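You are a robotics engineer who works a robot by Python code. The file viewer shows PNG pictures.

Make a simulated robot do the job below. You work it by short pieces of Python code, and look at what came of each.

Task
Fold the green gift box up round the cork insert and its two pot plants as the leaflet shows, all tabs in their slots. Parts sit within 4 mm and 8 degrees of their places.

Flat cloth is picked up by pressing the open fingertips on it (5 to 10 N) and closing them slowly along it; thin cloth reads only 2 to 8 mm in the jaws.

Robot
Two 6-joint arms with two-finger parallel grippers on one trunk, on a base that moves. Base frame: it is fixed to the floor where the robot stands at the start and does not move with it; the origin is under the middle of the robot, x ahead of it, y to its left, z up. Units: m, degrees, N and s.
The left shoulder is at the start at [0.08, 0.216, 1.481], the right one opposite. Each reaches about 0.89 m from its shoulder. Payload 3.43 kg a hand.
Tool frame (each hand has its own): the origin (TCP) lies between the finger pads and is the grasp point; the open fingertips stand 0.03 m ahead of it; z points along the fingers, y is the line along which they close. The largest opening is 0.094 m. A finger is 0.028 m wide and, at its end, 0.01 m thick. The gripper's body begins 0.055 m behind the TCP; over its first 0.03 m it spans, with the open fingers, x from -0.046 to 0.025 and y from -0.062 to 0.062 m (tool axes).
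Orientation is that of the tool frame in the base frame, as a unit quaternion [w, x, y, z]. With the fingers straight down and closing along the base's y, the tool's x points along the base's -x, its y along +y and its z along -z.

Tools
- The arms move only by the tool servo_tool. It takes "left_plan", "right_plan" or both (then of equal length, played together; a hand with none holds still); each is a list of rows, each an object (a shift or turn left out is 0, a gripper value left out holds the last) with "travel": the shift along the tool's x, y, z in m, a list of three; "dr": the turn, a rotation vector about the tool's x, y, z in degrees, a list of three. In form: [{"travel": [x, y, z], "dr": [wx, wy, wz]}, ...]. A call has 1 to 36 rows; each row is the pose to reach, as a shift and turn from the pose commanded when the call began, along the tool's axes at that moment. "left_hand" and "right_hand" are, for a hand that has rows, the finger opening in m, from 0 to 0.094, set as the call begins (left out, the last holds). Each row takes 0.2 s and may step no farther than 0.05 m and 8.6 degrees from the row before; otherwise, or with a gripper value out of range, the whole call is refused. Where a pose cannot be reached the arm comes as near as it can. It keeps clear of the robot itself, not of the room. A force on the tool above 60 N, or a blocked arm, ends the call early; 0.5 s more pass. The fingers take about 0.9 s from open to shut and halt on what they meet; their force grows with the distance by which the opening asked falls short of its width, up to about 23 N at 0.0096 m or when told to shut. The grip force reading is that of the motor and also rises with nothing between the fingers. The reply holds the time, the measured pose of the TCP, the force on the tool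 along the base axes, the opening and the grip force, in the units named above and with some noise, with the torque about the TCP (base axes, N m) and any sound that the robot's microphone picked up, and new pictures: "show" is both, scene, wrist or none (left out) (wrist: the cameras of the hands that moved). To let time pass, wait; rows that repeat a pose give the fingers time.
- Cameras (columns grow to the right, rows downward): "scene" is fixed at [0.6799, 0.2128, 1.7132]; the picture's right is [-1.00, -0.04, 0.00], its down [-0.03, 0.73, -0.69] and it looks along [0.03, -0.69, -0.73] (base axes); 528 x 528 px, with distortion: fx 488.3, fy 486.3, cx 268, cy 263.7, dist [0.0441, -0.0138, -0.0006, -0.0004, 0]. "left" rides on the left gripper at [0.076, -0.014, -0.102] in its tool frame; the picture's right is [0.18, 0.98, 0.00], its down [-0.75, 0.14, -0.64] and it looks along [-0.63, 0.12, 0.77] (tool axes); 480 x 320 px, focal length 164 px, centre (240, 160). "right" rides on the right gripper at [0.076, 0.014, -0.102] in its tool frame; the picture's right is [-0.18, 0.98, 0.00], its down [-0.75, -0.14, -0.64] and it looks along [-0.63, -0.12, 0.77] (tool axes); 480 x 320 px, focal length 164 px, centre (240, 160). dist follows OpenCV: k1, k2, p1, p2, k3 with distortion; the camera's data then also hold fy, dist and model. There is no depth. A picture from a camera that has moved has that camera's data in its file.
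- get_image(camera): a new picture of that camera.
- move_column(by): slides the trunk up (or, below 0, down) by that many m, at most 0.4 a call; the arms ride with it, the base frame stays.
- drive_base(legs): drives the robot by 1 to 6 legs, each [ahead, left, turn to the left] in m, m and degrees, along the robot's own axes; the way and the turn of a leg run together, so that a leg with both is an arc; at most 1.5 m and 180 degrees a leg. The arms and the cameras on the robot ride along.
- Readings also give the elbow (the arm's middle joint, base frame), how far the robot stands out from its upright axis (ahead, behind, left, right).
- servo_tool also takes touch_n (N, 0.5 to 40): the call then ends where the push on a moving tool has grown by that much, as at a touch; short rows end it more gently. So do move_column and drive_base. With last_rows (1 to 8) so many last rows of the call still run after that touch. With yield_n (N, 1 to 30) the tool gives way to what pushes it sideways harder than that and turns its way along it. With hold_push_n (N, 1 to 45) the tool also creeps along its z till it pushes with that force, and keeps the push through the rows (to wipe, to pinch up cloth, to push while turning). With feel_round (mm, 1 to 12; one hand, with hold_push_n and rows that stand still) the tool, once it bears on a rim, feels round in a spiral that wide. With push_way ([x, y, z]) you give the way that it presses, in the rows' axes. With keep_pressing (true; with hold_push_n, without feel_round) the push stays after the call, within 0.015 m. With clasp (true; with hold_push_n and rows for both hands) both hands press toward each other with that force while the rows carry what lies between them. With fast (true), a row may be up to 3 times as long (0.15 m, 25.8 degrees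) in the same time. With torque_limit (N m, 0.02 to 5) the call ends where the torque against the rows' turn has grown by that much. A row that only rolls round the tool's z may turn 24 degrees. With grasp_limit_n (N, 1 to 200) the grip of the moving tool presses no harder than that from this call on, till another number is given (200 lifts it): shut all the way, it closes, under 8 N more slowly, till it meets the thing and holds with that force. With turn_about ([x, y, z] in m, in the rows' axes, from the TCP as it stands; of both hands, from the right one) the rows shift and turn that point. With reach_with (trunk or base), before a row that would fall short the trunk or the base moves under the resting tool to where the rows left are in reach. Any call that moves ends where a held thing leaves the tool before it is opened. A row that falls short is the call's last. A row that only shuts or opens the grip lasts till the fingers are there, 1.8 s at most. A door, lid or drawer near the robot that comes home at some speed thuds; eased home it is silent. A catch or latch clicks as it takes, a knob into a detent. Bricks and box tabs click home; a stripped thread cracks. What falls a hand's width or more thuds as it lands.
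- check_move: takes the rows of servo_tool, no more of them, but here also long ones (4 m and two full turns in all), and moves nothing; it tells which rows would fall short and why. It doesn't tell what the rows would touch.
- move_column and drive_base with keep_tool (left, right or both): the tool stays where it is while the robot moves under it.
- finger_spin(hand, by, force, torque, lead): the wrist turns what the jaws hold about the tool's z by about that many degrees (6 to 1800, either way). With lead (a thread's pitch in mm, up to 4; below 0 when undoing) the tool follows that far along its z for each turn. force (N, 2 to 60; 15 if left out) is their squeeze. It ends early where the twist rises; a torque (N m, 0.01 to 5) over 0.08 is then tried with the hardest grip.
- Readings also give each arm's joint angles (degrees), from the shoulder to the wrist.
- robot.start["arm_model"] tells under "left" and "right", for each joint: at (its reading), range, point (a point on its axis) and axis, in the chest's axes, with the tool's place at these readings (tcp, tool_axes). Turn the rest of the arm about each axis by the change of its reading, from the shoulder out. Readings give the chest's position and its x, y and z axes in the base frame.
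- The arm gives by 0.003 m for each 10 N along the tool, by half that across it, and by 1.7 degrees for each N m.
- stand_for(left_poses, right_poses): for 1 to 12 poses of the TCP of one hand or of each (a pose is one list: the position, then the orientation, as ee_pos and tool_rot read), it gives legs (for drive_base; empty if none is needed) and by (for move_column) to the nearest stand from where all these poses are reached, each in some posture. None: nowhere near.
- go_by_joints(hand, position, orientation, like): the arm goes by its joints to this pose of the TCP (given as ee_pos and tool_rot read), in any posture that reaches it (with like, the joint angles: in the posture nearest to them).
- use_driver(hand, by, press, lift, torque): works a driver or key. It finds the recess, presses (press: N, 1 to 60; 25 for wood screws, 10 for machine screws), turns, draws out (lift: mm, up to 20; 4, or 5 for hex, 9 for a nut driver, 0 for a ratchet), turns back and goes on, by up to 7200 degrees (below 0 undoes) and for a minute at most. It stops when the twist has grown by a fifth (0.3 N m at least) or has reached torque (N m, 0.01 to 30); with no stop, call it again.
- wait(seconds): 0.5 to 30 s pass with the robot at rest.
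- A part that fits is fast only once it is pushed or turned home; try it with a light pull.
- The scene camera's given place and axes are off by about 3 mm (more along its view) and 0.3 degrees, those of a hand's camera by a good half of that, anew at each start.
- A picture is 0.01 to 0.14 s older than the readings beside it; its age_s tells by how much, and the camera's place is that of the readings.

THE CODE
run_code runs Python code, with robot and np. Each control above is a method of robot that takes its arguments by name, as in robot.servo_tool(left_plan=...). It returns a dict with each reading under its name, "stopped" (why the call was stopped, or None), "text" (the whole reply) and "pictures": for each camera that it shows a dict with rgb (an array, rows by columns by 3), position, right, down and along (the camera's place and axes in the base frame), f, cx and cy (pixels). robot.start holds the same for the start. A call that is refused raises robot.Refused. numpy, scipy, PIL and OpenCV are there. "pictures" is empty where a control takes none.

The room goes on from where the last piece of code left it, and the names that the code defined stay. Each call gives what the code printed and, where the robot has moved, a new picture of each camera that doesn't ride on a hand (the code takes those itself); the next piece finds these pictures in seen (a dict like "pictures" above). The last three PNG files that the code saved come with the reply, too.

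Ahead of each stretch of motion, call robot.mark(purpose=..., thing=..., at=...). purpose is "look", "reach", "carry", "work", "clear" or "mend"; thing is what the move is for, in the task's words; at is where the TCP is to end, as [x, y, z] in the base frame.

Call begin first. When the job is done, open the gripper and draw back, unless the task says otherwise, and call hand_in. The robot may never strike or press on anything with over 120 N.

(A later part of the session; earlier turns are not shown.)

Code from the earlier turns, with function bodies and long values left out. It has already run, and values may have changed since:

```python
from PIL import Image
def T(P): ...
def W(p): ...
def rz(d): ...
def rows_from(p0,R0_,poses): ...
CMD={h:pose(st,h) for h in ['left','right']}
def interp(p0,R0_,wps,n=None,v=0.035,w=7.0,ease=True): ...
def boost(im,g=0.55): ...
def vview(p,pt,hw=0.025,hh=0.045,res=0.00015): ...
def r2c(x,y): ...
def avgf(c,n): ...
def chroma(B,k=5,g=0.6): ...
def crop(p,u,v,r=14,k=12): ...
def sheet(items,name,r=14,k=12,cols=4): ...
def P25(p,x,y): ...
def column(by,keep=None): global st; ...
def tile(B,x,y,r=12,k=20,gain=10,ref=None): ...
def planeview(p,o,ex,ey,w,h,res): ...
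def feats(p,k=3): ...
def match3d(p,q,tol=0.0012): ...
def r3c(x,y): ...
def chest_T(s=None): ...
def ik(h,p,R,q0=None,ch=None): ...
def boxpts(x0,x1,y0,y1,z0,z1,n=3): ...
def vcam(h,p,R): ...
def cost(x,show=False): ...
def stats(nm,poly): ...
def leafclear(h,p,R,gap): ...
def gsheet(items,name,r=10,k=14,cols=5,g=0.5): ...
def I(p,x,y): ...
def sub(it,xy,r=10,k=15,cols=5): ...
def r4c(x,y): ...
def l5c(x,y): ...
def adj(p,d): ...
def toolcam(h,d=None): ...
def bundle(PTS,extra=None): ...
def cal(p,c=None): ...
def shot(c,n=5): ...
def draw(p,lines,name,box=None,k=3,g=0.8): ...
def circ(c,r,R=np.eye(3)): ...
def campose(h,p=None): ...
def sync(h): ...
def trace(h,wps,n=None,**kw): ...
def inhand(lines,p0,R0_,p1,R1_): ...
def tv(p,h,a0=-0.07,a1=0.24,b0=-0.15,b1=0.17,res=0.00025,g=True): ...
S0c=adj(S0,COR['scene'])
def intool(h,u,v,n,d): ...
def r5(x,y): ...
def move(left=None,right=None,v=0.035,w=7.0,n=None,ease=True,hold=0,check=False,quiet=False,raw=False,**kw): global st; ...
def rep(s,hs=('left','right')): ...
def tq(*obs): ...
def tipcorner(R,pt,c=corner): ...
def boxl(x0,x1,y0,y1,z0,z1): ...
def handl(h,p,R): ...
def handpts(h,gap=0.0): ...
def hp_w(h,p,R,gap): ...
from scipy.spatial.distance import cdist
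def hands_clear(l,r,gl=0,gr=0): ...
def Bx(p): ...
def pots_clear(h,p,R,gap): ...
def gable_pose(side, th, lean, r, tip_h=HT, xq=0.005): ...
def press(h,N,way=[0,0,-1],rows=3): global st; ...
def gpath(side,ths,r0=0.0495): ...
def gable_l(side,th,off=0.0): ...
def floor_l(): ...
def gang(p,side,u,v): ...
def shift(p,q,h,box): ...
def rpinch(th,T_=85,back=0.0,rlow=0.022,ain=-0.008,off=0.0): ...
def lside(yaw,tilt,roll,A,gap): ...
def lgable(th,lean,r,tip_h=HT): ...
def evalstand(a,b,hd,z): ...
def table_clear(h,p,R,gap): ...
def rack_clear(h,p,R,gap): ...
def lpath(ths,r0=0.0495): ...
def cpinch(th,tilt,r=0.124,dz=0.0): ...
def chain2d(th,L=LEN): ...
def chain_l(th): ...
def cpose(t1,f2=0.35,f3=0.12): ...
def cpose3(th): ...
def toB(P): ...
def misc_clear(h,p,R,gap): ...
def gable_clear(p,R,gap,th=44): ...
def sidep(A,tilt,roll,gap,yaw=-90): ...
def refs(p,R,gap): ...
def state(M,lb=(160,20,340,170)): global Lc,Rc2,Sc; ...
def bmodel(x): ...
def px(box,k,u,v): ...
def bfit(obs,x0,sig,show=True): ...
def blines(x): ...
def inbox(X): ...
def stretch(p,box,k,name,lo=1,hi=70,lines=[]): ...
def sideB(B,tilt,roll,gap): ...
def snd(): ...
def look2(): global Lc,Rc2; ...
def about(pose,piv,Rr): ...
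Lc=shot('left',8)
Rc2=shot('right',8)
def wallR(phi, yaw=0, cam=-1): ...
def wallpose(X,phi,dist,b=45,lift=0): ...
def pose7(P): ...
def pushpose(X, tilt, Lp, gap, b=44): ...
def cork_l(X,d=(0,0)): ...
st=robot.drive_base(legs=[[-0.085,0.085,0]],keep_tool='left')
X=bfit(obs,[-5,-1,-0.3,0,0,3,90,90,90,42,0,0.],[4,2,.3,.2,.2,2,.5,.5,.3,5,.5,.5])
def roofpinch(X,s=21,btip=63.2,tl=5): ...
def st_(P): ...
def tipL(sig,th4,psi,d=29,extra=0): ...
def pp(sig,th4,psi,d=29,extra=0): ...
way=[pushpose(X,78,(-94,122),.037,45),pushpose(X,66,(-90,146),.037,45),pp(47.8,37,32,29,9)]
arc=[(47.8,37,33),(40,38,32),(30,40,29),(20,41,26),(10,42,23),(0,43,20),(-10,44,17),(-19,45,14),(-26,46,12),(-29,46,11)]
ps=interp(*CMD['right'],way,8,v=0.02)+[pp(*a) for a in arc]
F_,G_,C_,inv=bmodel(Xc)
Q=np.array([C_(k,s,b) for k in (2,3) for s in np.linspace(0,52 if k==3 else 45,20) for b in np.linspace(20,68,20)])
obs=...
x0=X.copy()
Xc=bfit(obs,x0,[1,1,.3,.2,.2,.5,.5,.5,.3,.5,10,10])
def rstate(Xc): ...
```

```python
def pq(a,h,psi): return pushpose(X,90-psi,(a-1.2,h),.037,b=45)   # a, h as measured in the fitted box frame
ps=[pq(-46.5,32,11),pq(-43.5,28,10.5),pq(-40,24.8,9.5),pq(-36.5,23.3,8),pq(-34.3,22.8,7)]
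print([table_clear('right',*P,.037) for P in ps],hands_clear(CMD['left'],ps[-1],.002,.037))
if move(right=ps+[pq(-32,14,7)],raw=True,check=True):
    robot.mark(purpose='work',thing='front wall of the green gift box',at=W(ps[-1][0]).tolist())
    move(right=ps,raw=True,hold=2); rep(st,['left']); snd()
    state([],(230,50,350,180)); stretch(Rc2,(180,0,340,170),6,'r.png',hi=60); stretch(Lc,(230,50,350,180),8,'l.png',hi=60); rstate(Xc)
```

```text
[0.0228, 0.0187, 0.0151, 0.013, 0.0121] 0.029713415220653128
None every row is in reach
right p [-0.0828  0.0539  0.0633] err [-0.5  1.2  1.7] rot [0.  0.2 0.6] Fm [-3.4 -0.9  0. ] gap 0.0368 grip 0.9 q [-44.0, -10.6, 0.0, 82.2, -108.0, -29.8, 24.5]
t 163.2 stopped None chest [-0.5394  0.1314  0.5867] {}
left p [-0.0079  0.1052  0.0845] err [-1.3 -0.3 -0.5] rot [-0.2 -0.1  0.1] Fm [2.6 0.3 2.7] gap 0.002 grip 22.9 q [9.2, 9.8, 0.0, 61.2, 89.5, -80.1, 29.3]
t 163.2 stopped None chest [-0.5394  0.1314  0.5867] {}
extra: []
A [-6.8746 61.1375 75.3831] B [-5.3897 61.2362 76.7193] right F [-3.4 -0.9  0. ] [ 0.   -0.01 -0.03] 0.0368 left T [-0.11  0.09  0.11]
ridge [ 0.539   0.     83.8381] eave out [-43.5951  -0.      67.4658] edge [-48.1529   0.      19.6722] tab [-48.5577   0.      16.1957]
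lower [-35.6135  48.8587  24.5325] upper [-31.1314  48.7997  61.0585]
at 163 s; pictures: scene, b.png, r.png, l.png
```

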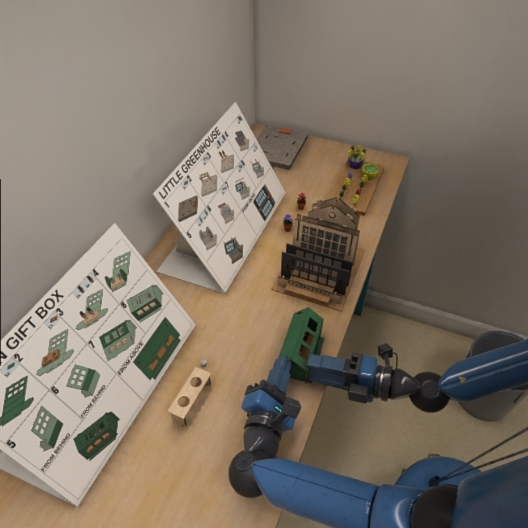

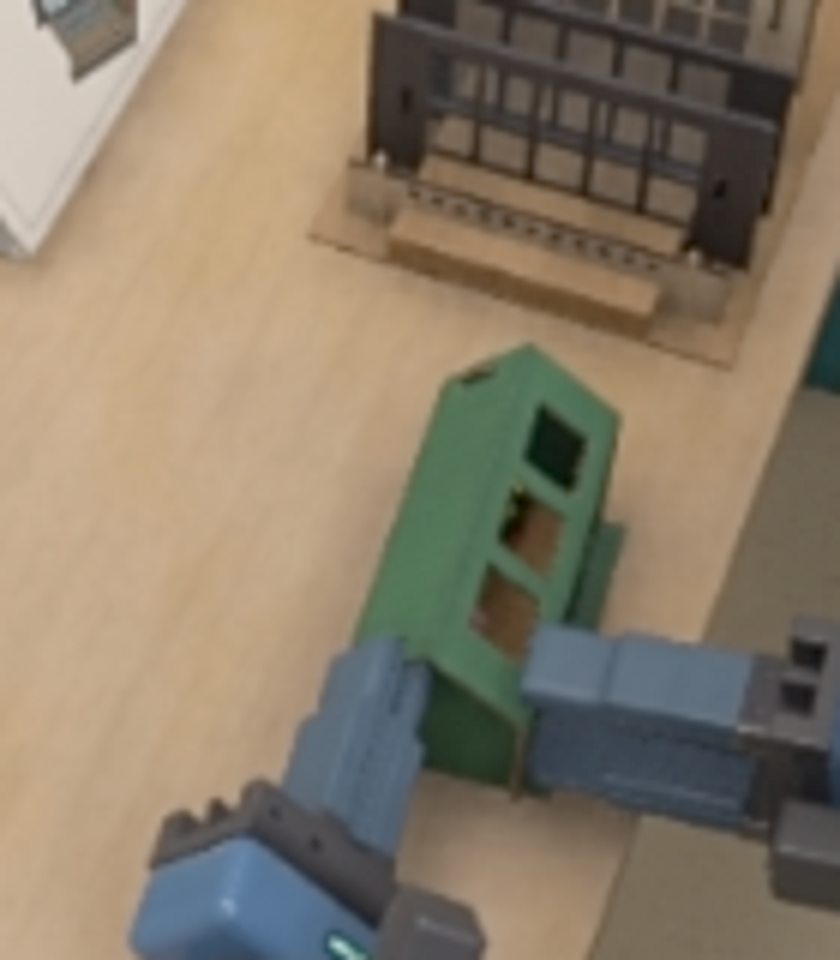

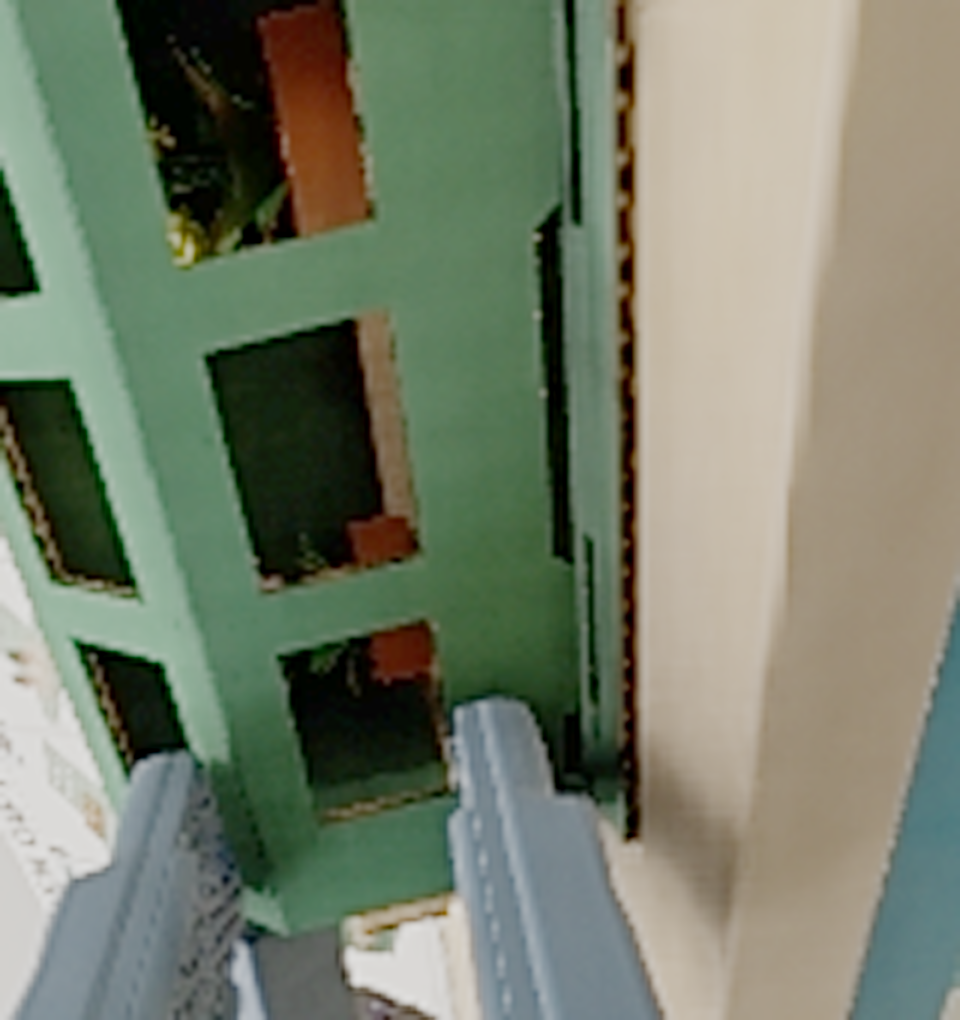

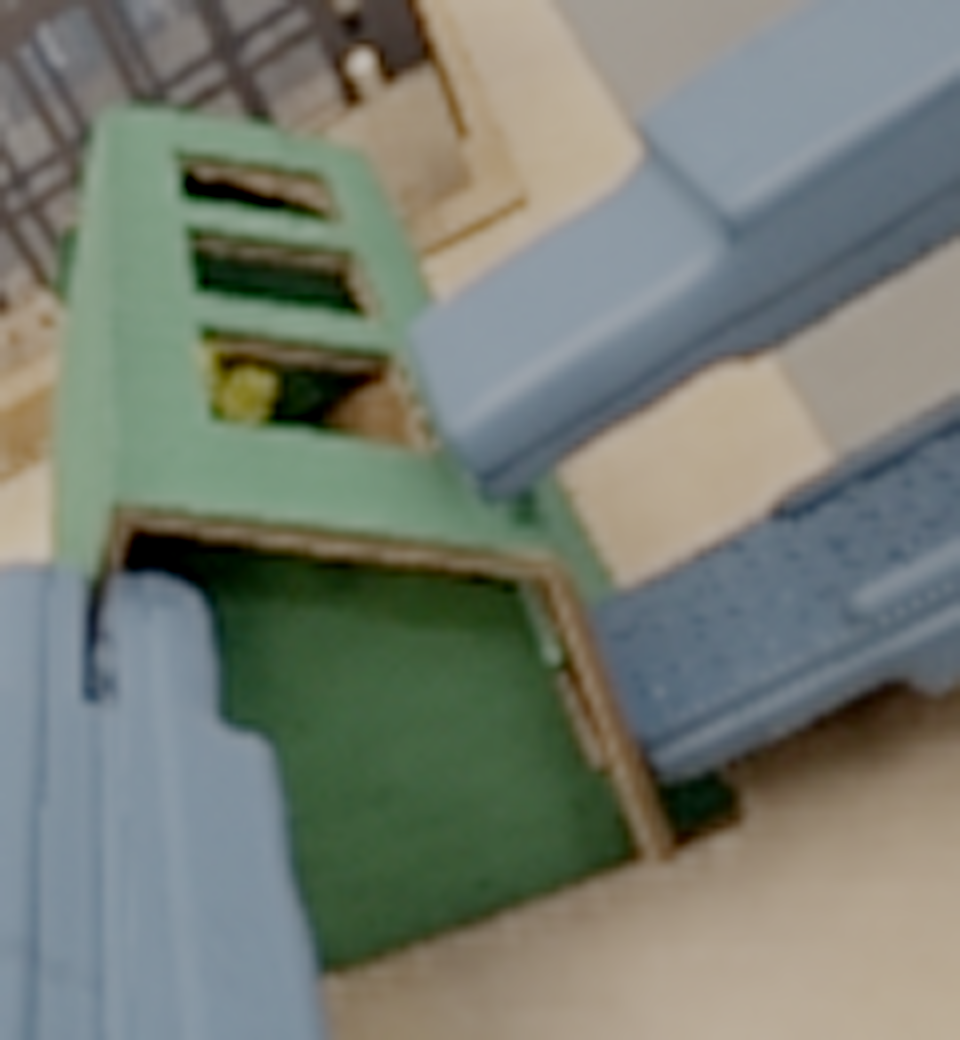

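```python
ps=[pq(-33.2,21.8,7),pq(-32.3,20,7),pq(-31.6,18,7),pq(-31.1,16.2,7)]
robot.mark(purpose='work',thing='front wall tabs into the floor slots',at=W(ps[-1][0]).tolist())
move(right=ps,raw=True,hold=2); rep(st,['left']); snd()
state([],(230,50,350,180)); stretch(Rc2,(180,0,340,170),6,'r.png',hi=60); stretch(Lc,(230,50,350,180),8,'l.png',hi=60); rstate(Xc)
```

```text
right p [-0.0804  0.0547  0.0586] err [-1.2  1.8  3.7] rot [ 0.1 -0.1  0.6] Fm [-8.6 -2.1 10.1] gap 0.0368 grip 0.5 q [-43.8, -9.8, 0.0, 80.4, -110.5, -30.1, 27.2]
t 164.5 stopped None chest [-0.54    0.1328  0.5864] {}
left p [-0.0072  0.1064  0.0843] err [-0.7  0.9 -0.8] rot [-0.2 -0.4  0.3] Fm [5.6 0.7 1.1] gap 0.002 grip 22.0 q [9.2, 9.8, 0.0, 61.1, 89.5, -79.9, 29.0]
t 164.5 stopped None chest [-0.54    0.1328  0.5864] {}
extra: []
A [-6.1619 62.2725 75.0583] B [-4.6849 62.3758 76.4029] right F [-8.6 -2.1 10.1] [ 0.03 -0.16  0.02] 0.0368 left T [-0.05 -0.02  0.16]
ridge [ 0.539   0.     83.8381] eave out [-43.5951  -0.      67.4658] edge [-48.1529   0.      19.6722] tab [-48.5577   0.      16.1957]
lower [-33.0136  49.4637  20.0433] upper [-28.7477  49.388   56.5951]
at 165 s; pictures: scene, b.png, r.png, l.png
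```

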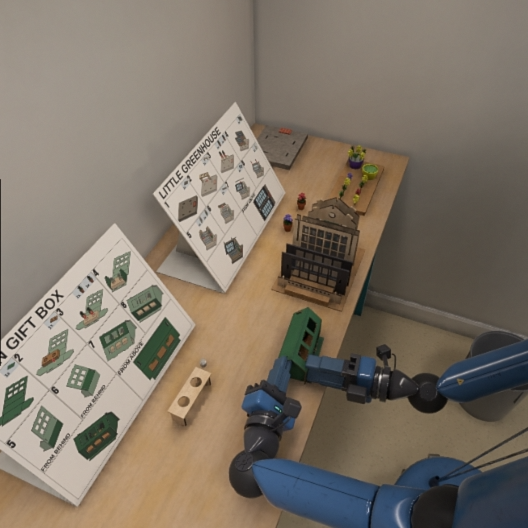

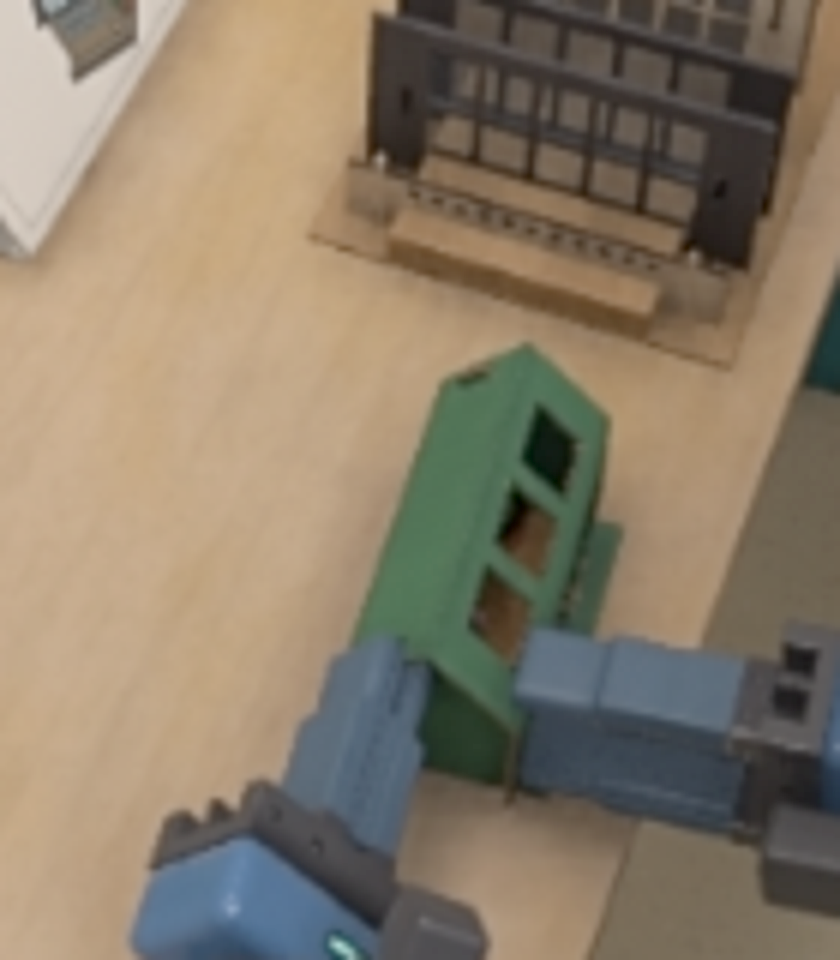

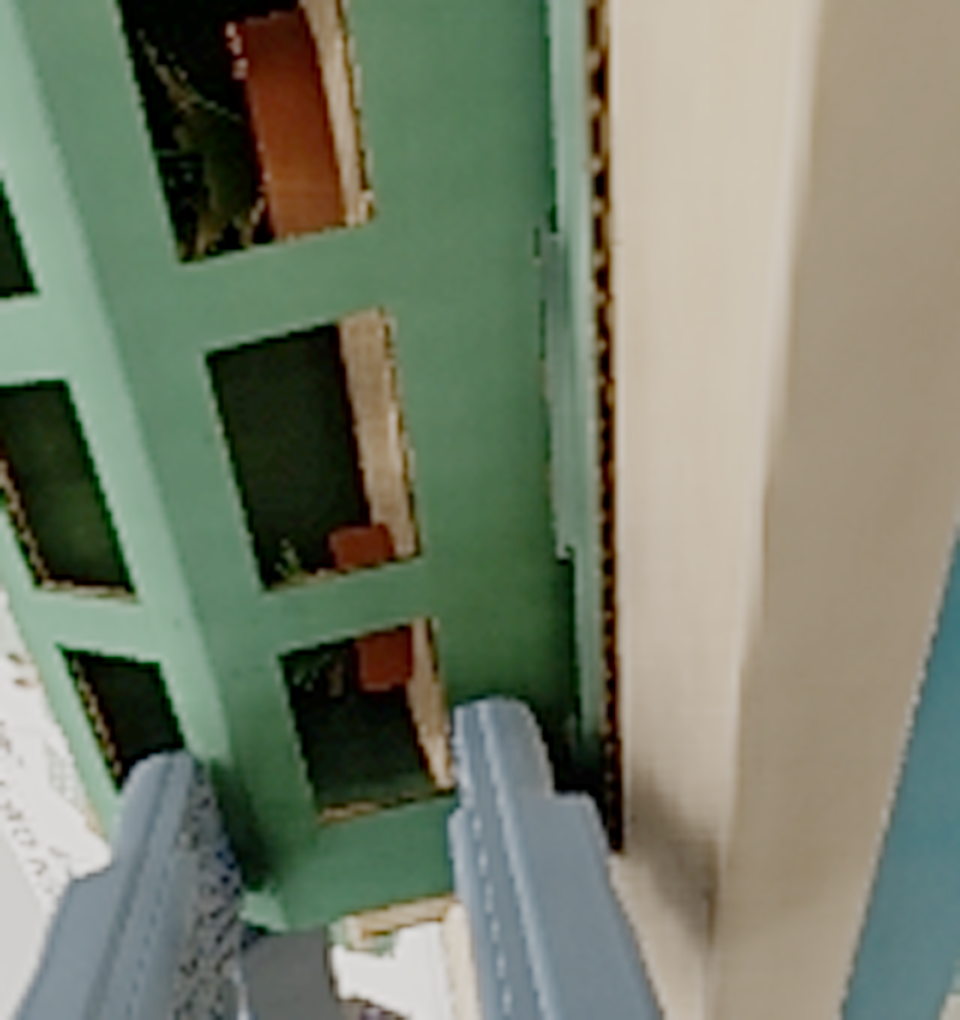

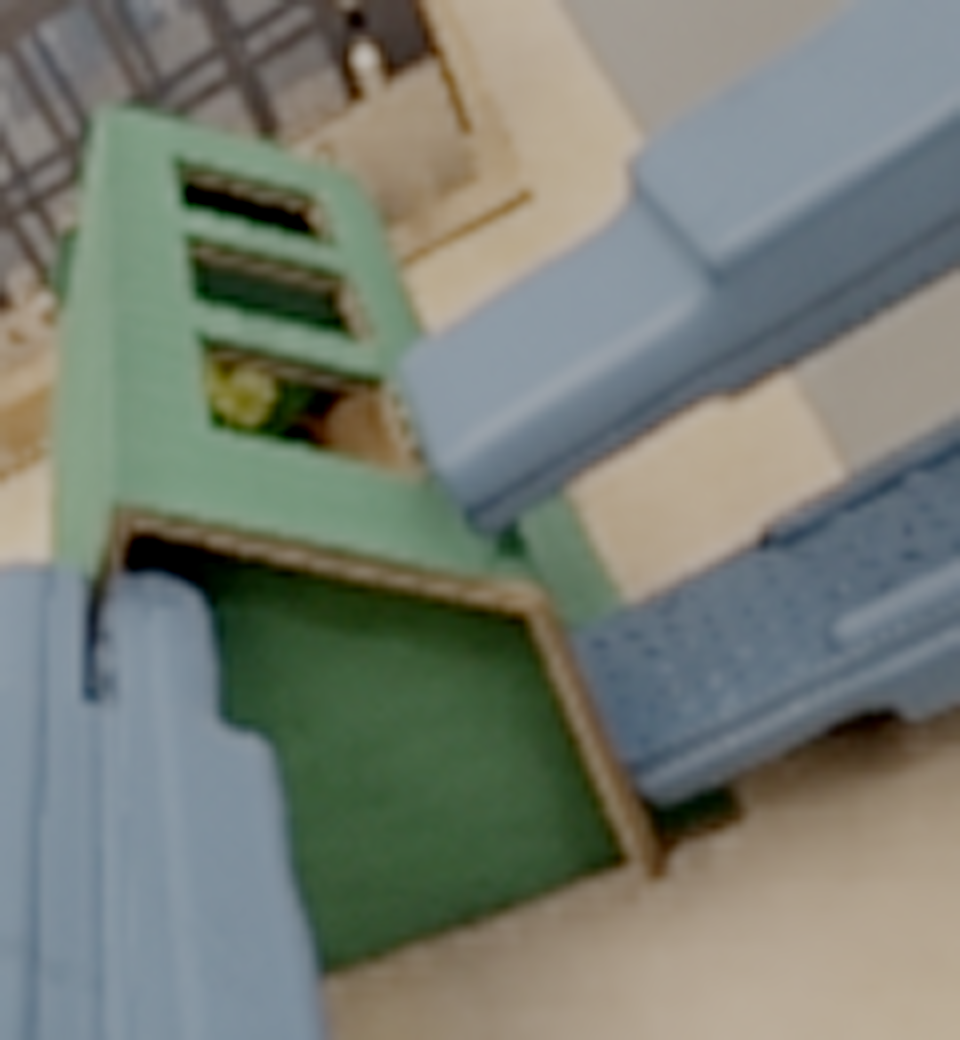

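```python
Rc2=shot('right',30); Lc=shot('left',20)
stretch(Rc2,(250,20,300,140),9,'r.png',hi=50); stretch(Lc,(235,100,330,175),12,'l.png',hi=35); stretch(Rc2,(245,0,295,50),18,'b.png',hi=50)
F_,G_,C_,inv=bmodel(Xc); print(inv(T(Rc2['position'])),inv(T(Lc['position'])))
```

```text
[-163.5648  -28.8481   36.5207] [-31.7892 188.48   139.9521]
at 165 s; pictures: r.png, l.png, b.png
```

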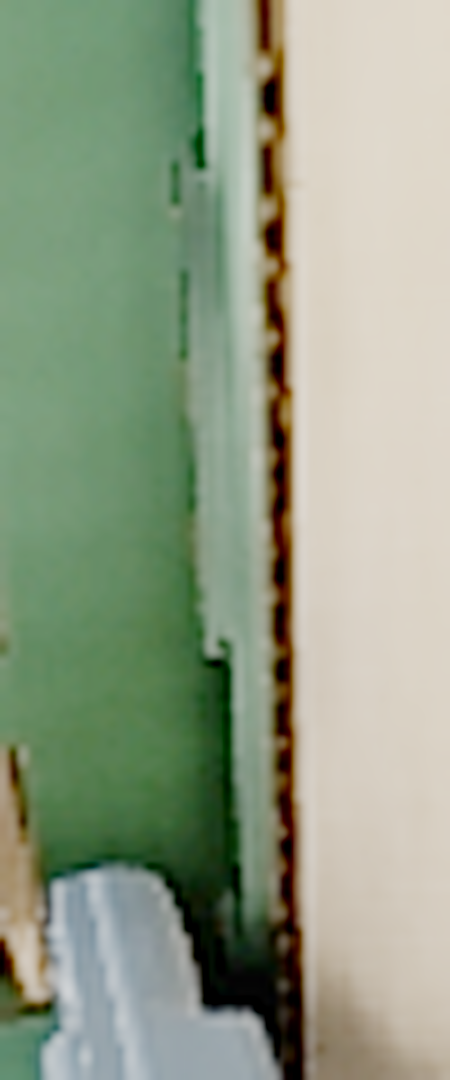

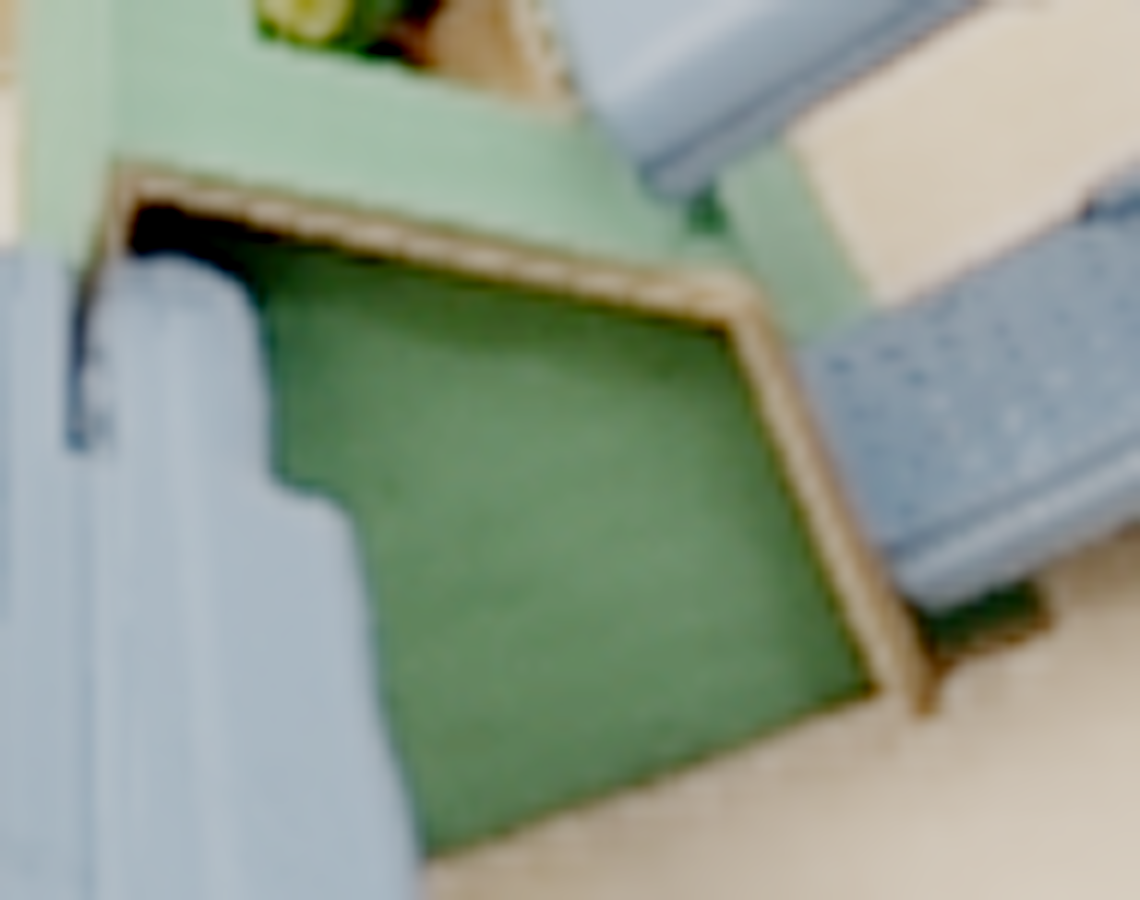

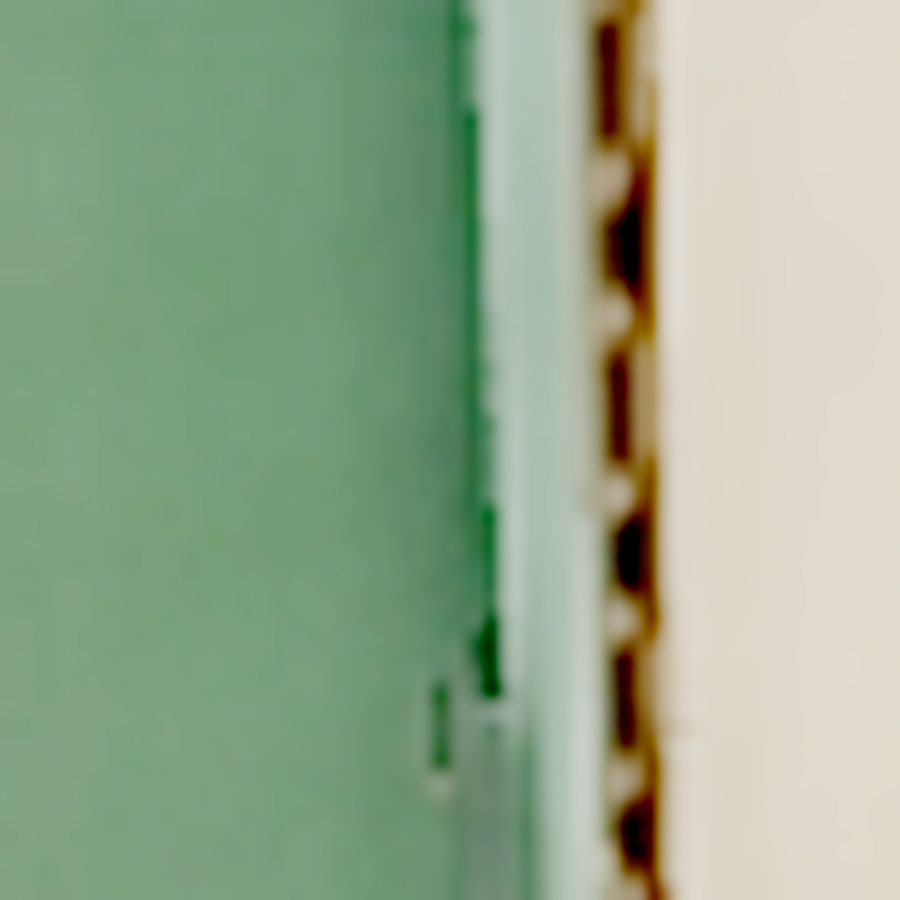

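```python
ps=[pq(-31.3,15,7),pq(-31.5,13.8,7),pq(-31.6,12.7,7)]
robot.mark(purpose='work',thing='front wall tabs into the floor slots',at=W(ps[-1][0]).tolist())
move(right=ps,raw=True,hold=2); rep(st,['left']); snd()
def look3():
    global Rc2,Lc
    state([],(230,50,350,180)); rstate(Xc)
    Rc2=shot('right',30); Lc=shot('left',20)
    stretch(Rc2,(250,20,300,140),9,'r.png',hi=50); stretch(Lc,(235,100,330,175),12,'l.png',hi=35); stretch(Rc2,(245,0,295,50),18,'b.png',hi=50)
look3()
```

```text
right p [-0.0798  0.0559  0.0579] err [-0.1  3.1  6.5] rot [ 0.2 -0.6  0.6] Fm [-9.5 -2.8 14. ] gap 0.0377 grip 2.0 q [-43.8, -9.5, 0.0, 79.7, -111.9, -30.5, 28.7]
t 165.6 stopped None chest [-0.5403  0.1328  0.5864] {'heard': 'click, click'}
left p [-0.0071  0.1066  0.0843] err [-0.6  1.1 -0.7] rot [-0.1 -0.5  0.4] Fm [6.3 1.1 0.4] gap 0.002 grip 22.6 q [9.2, 9.8, 0.0, 61.1, 89.5, -79.9, 29.0]
t 165.6 stopped None chest [-0.5403  0.1328  0.5864] {'heard': 'click, click'}
extra: ['heard: click, click']
A [-6.0331 62.5351 75.0583] B [-4.5581 62.6391 76.4049] right F [-9.5 -2.8 14. ] [ 0.09 -0.26  0.02] 0.0377 left T [-0.03 -0.06  0.2 ]
ridge [ 0.539   0.     83.8381] eave out [-43.5951  -0.      67.4658] edge [-48.1529   0.      19.6722] tab [-48.5577   0.      16.1957]
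lower [-32.1587  50.6536  19.1503] upper [-28.1224  50.5312  56.6334]
at 166 s; pictures: scene, r.png, l.png, b.png
```

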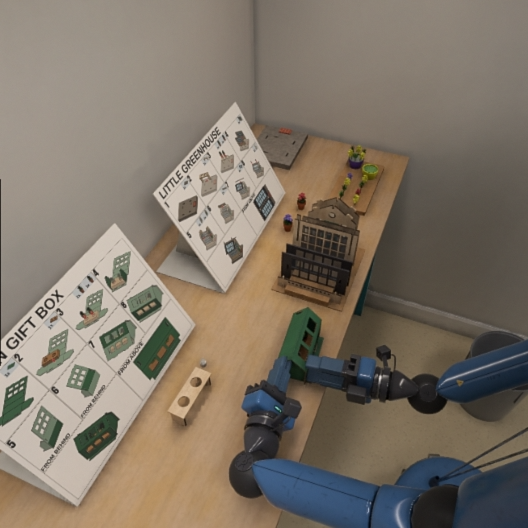

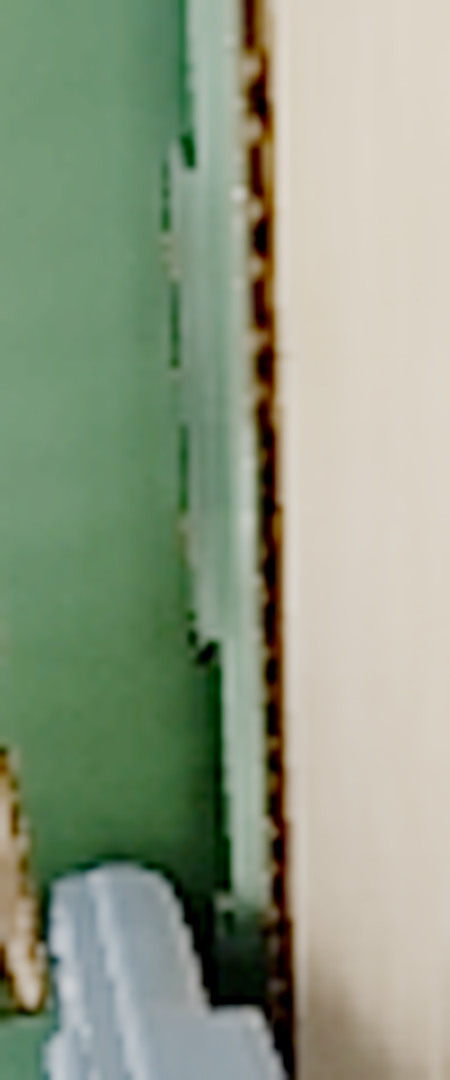

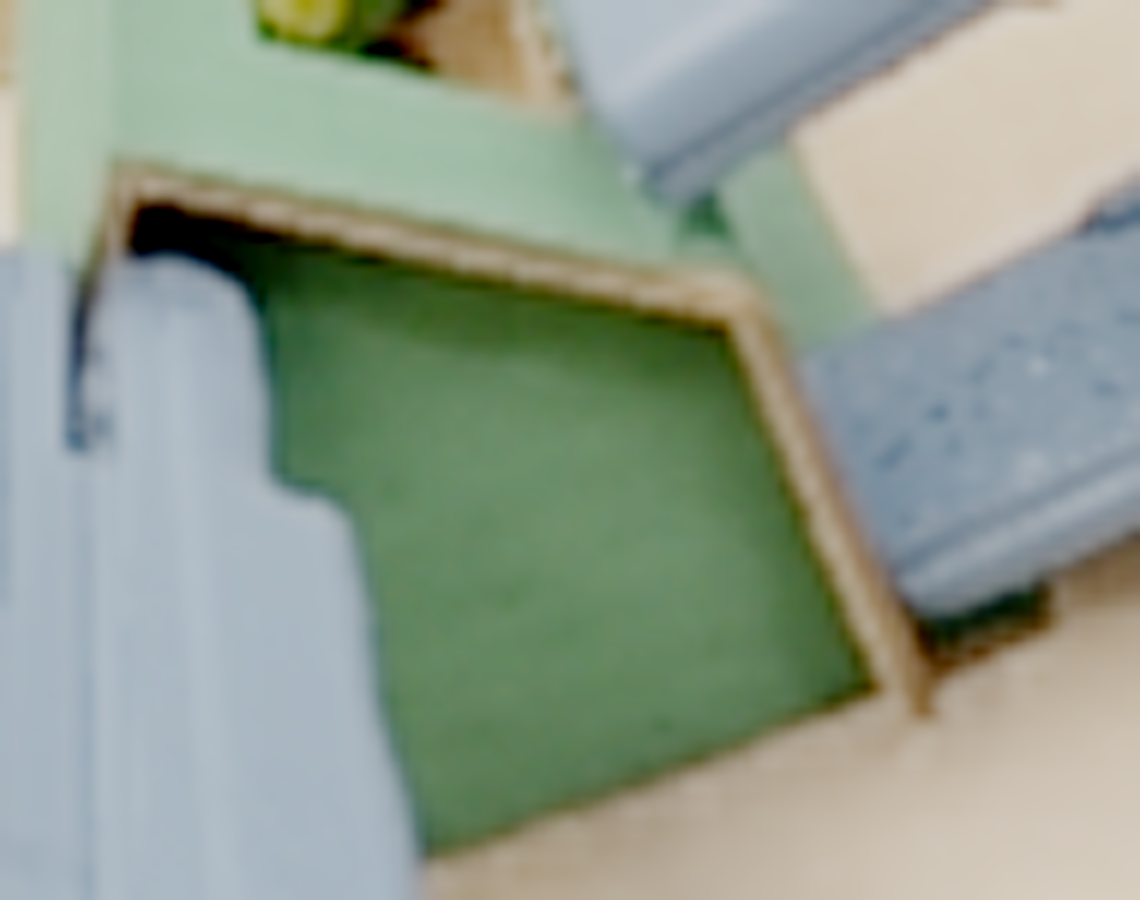

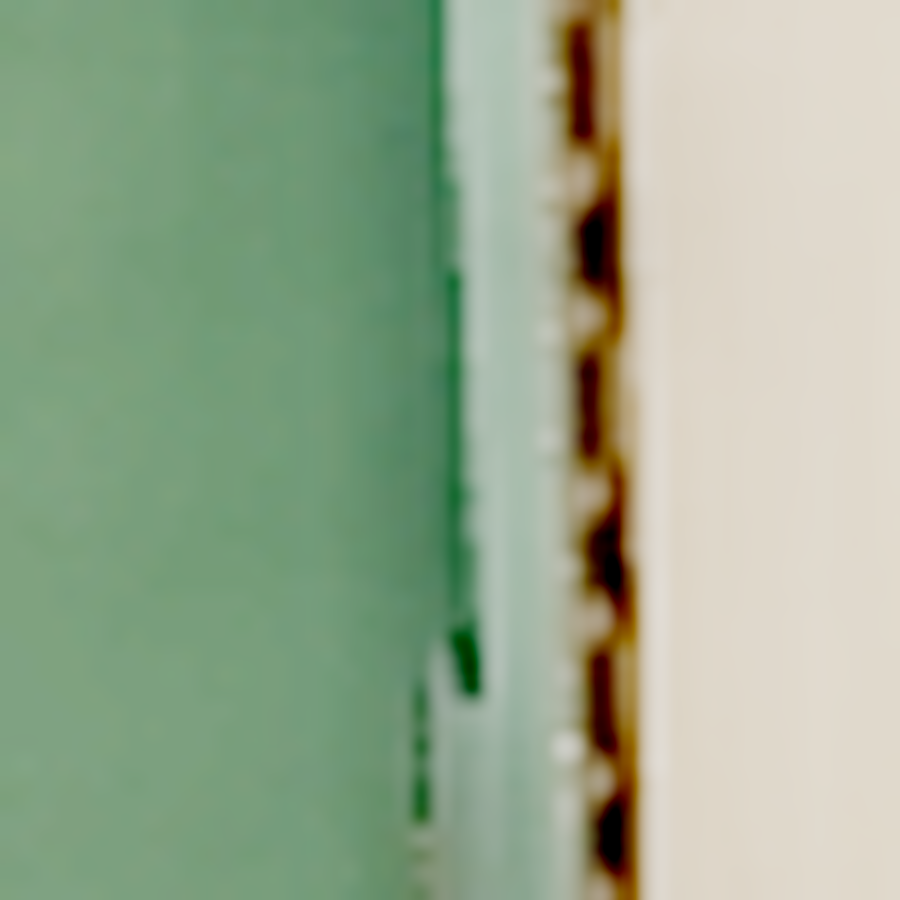

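```python
ps=[pq(-33.5,16,7),pq(-37,19.5,7),pq(-47,23,8),pq(-66,31,11),pq(-84,42,15),pq(-92,48,17)]
robot.mark(purpose='clear',thing='front wall of the green gift box',at=W(ps[-1][0]).tolist())
if move(right=ps,raw=True,check=True):
    move(right=ps,raw=True,hold=1); rep(st,['left']); snd()
    state([],(230,50,350,180)); stretch(Rc2,(150,0,330,150),6,'r.png',hi=50); stretch(Lc,(230,50,350,180),8,'l.png',hi=60)
```

```text
None every row is in reach
right p [-0.1351  0.0524  0.0916] err [0.7 2.6 0.4] rot [0.3 0.3 0.6] F [-1.2  0.2  0.2] gap 0.0366 grip 0.0 q [-49.6, -19.7, 0.0, 102.0, -70.5, -34.5, -11.5]
t 167.3 stopped None chest [-0.5393  0.132   0.5871] {}
left p [-0.008   0.1064  0.0845] err [-1.4  0.9 -0.5] rot [-0.1 -0.1 -0. ] F [0.9 0.2 2.6] gap 0.002 grip 22.6 q [9.2, 9.8, 0.0, 61.2, 89.5, -80.3, 29.2]
t 167.3 stopped None chest [-0.5393  0.132   0.5871] {}
extra: []
A [-7.073  62.3077 75.3429] B [-5.5889 62.4004 76.6804] right F [-1.2  0.2  0.2] [-0.01 -0.01  0.  ] 0.0366 left T [-0.07  0.01  0.03]
at 167 s; pictures: scene, b.png, r.png, l.png
```

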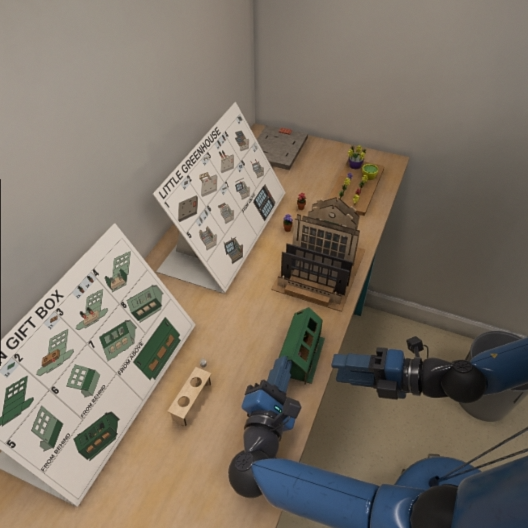

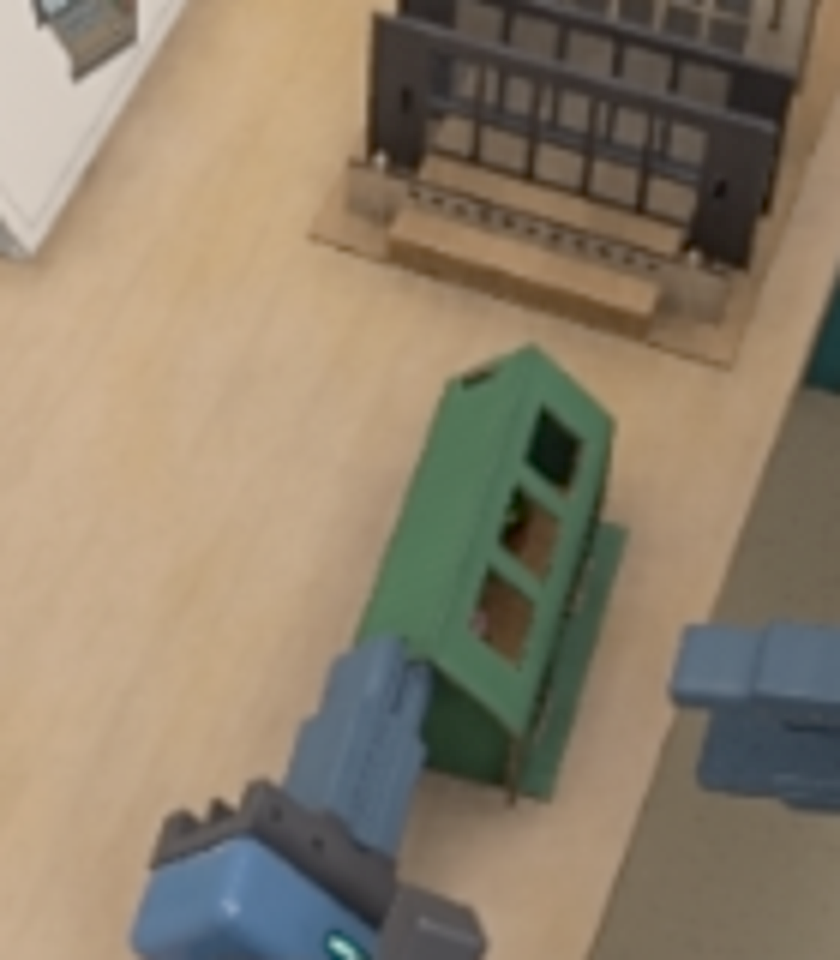

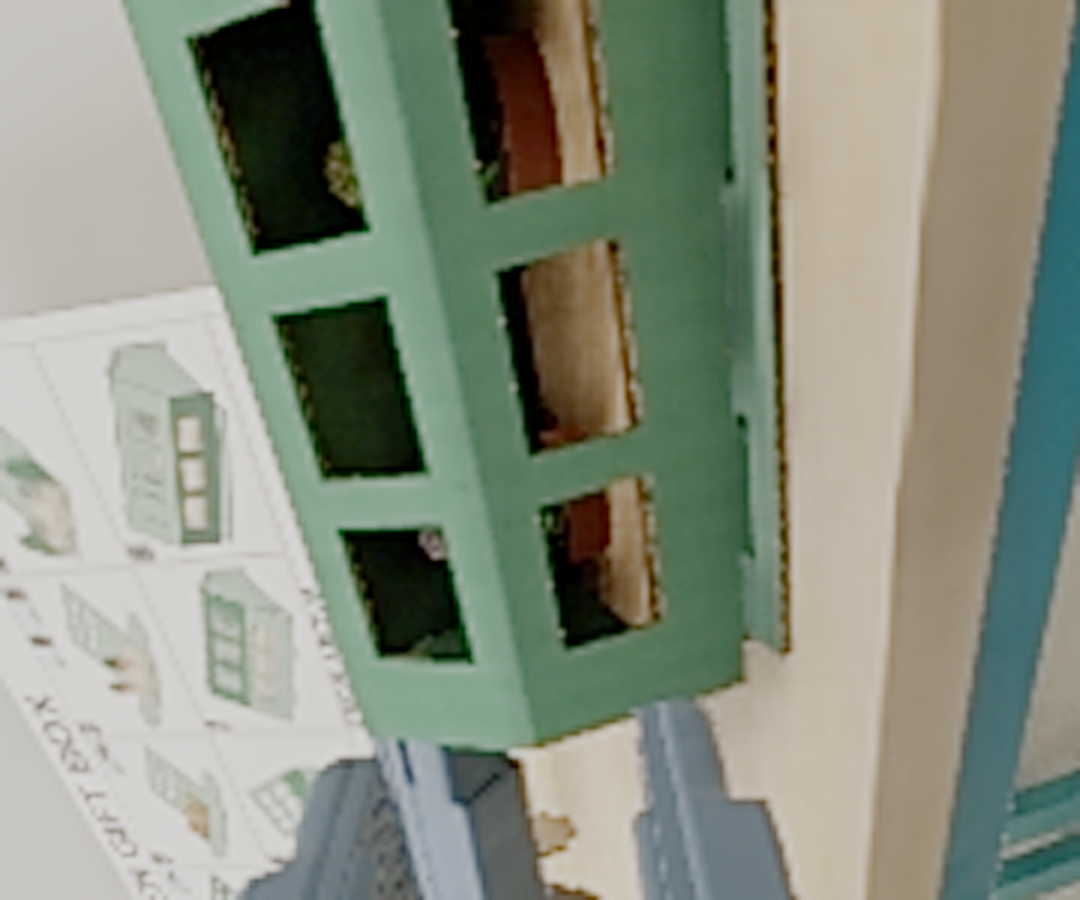

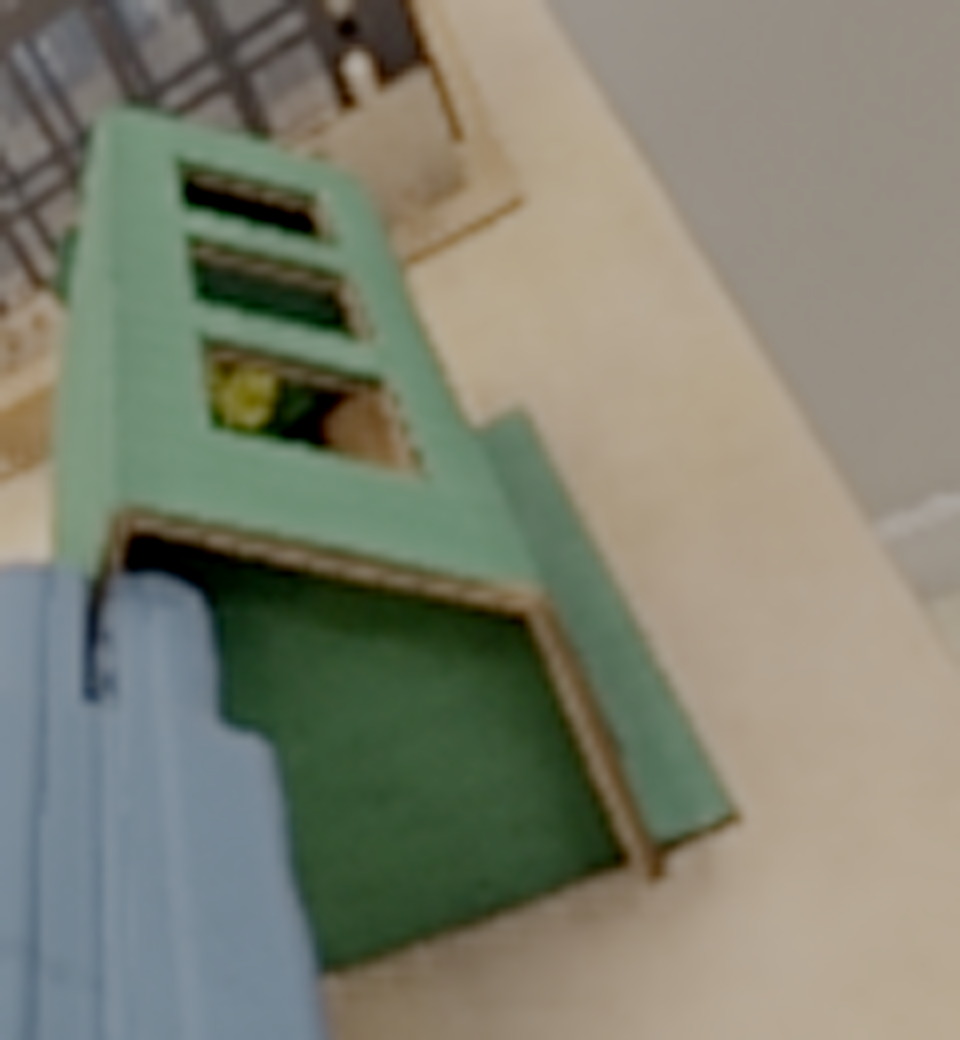

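```python
p,R=CMD['left']
L1=(p-R[:,2]*0.025,R); L2=(p-R[:,2]*0.075+[-0.02,0,0.05],R)
pl=[CMD['left']]*2+interp(p,R,[L1,L2],6)
pr=interp(*CMD['right'],[pushpose(X,62,(-115,85),.037,b=25)],8)
print([misc_clear('left',*P,.02) for P in pl])
robot.mark(purpose='clear',thing='green gift box',at=W(L2[0]).tolist())
if move(left=pl,right=pr,raw=True,check=True):
    move(left=pl,right=pr,raw=True,left_hand=0.022); snd()
    Sc=shot('scene',10); Lc=shot('left',8); Rc2=shot('right',10)
    draw(Lc,[],'l.png',(150,40,360,200),5,0.6); draw(Rc2,[],'r.png',(120,0,360,170),5,0.55)
    im=np.hstack([draw(S0c,[],None,(130,100,430,440),2.2,0.8),draw(Sc,[],None,(130,100,430,440),2.2,0.8)]); Image.fromarray(im).save('b.png')
```

```text
[0.0912, 0.0912, 0.0925, 0.0969, 0.1062, 0.1169, 0.1286, 0.1347]
None every row is in reach
left p [-0.034   0.1779  0.1398] err [ 0.8 -1.9 -0.2] rot [ 0.4  0.  -0.1] F [ 0.2 -0.  -0.1] gap 0.022 grip 0.0 q [20.6, 2.2, 0.0, 81.5, 85.6, -91.8, 41.6]
right p [-0.1477  0.0301  0.1325] err [3.3 1.2 0.4] rot [0.3 0.4 0.6] F [1. 1. 0.] gap 0.0366 grip 0.0 q [-44.7, -23.0, 0.0, 118.2, -37.9, -43.7, -45.5]
t 169.4 stopped None chest [-0.5392  0.1319  0.5871] {}
extra: []
at 169 s; pictures: scene, l.png, r.png, b.png
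```

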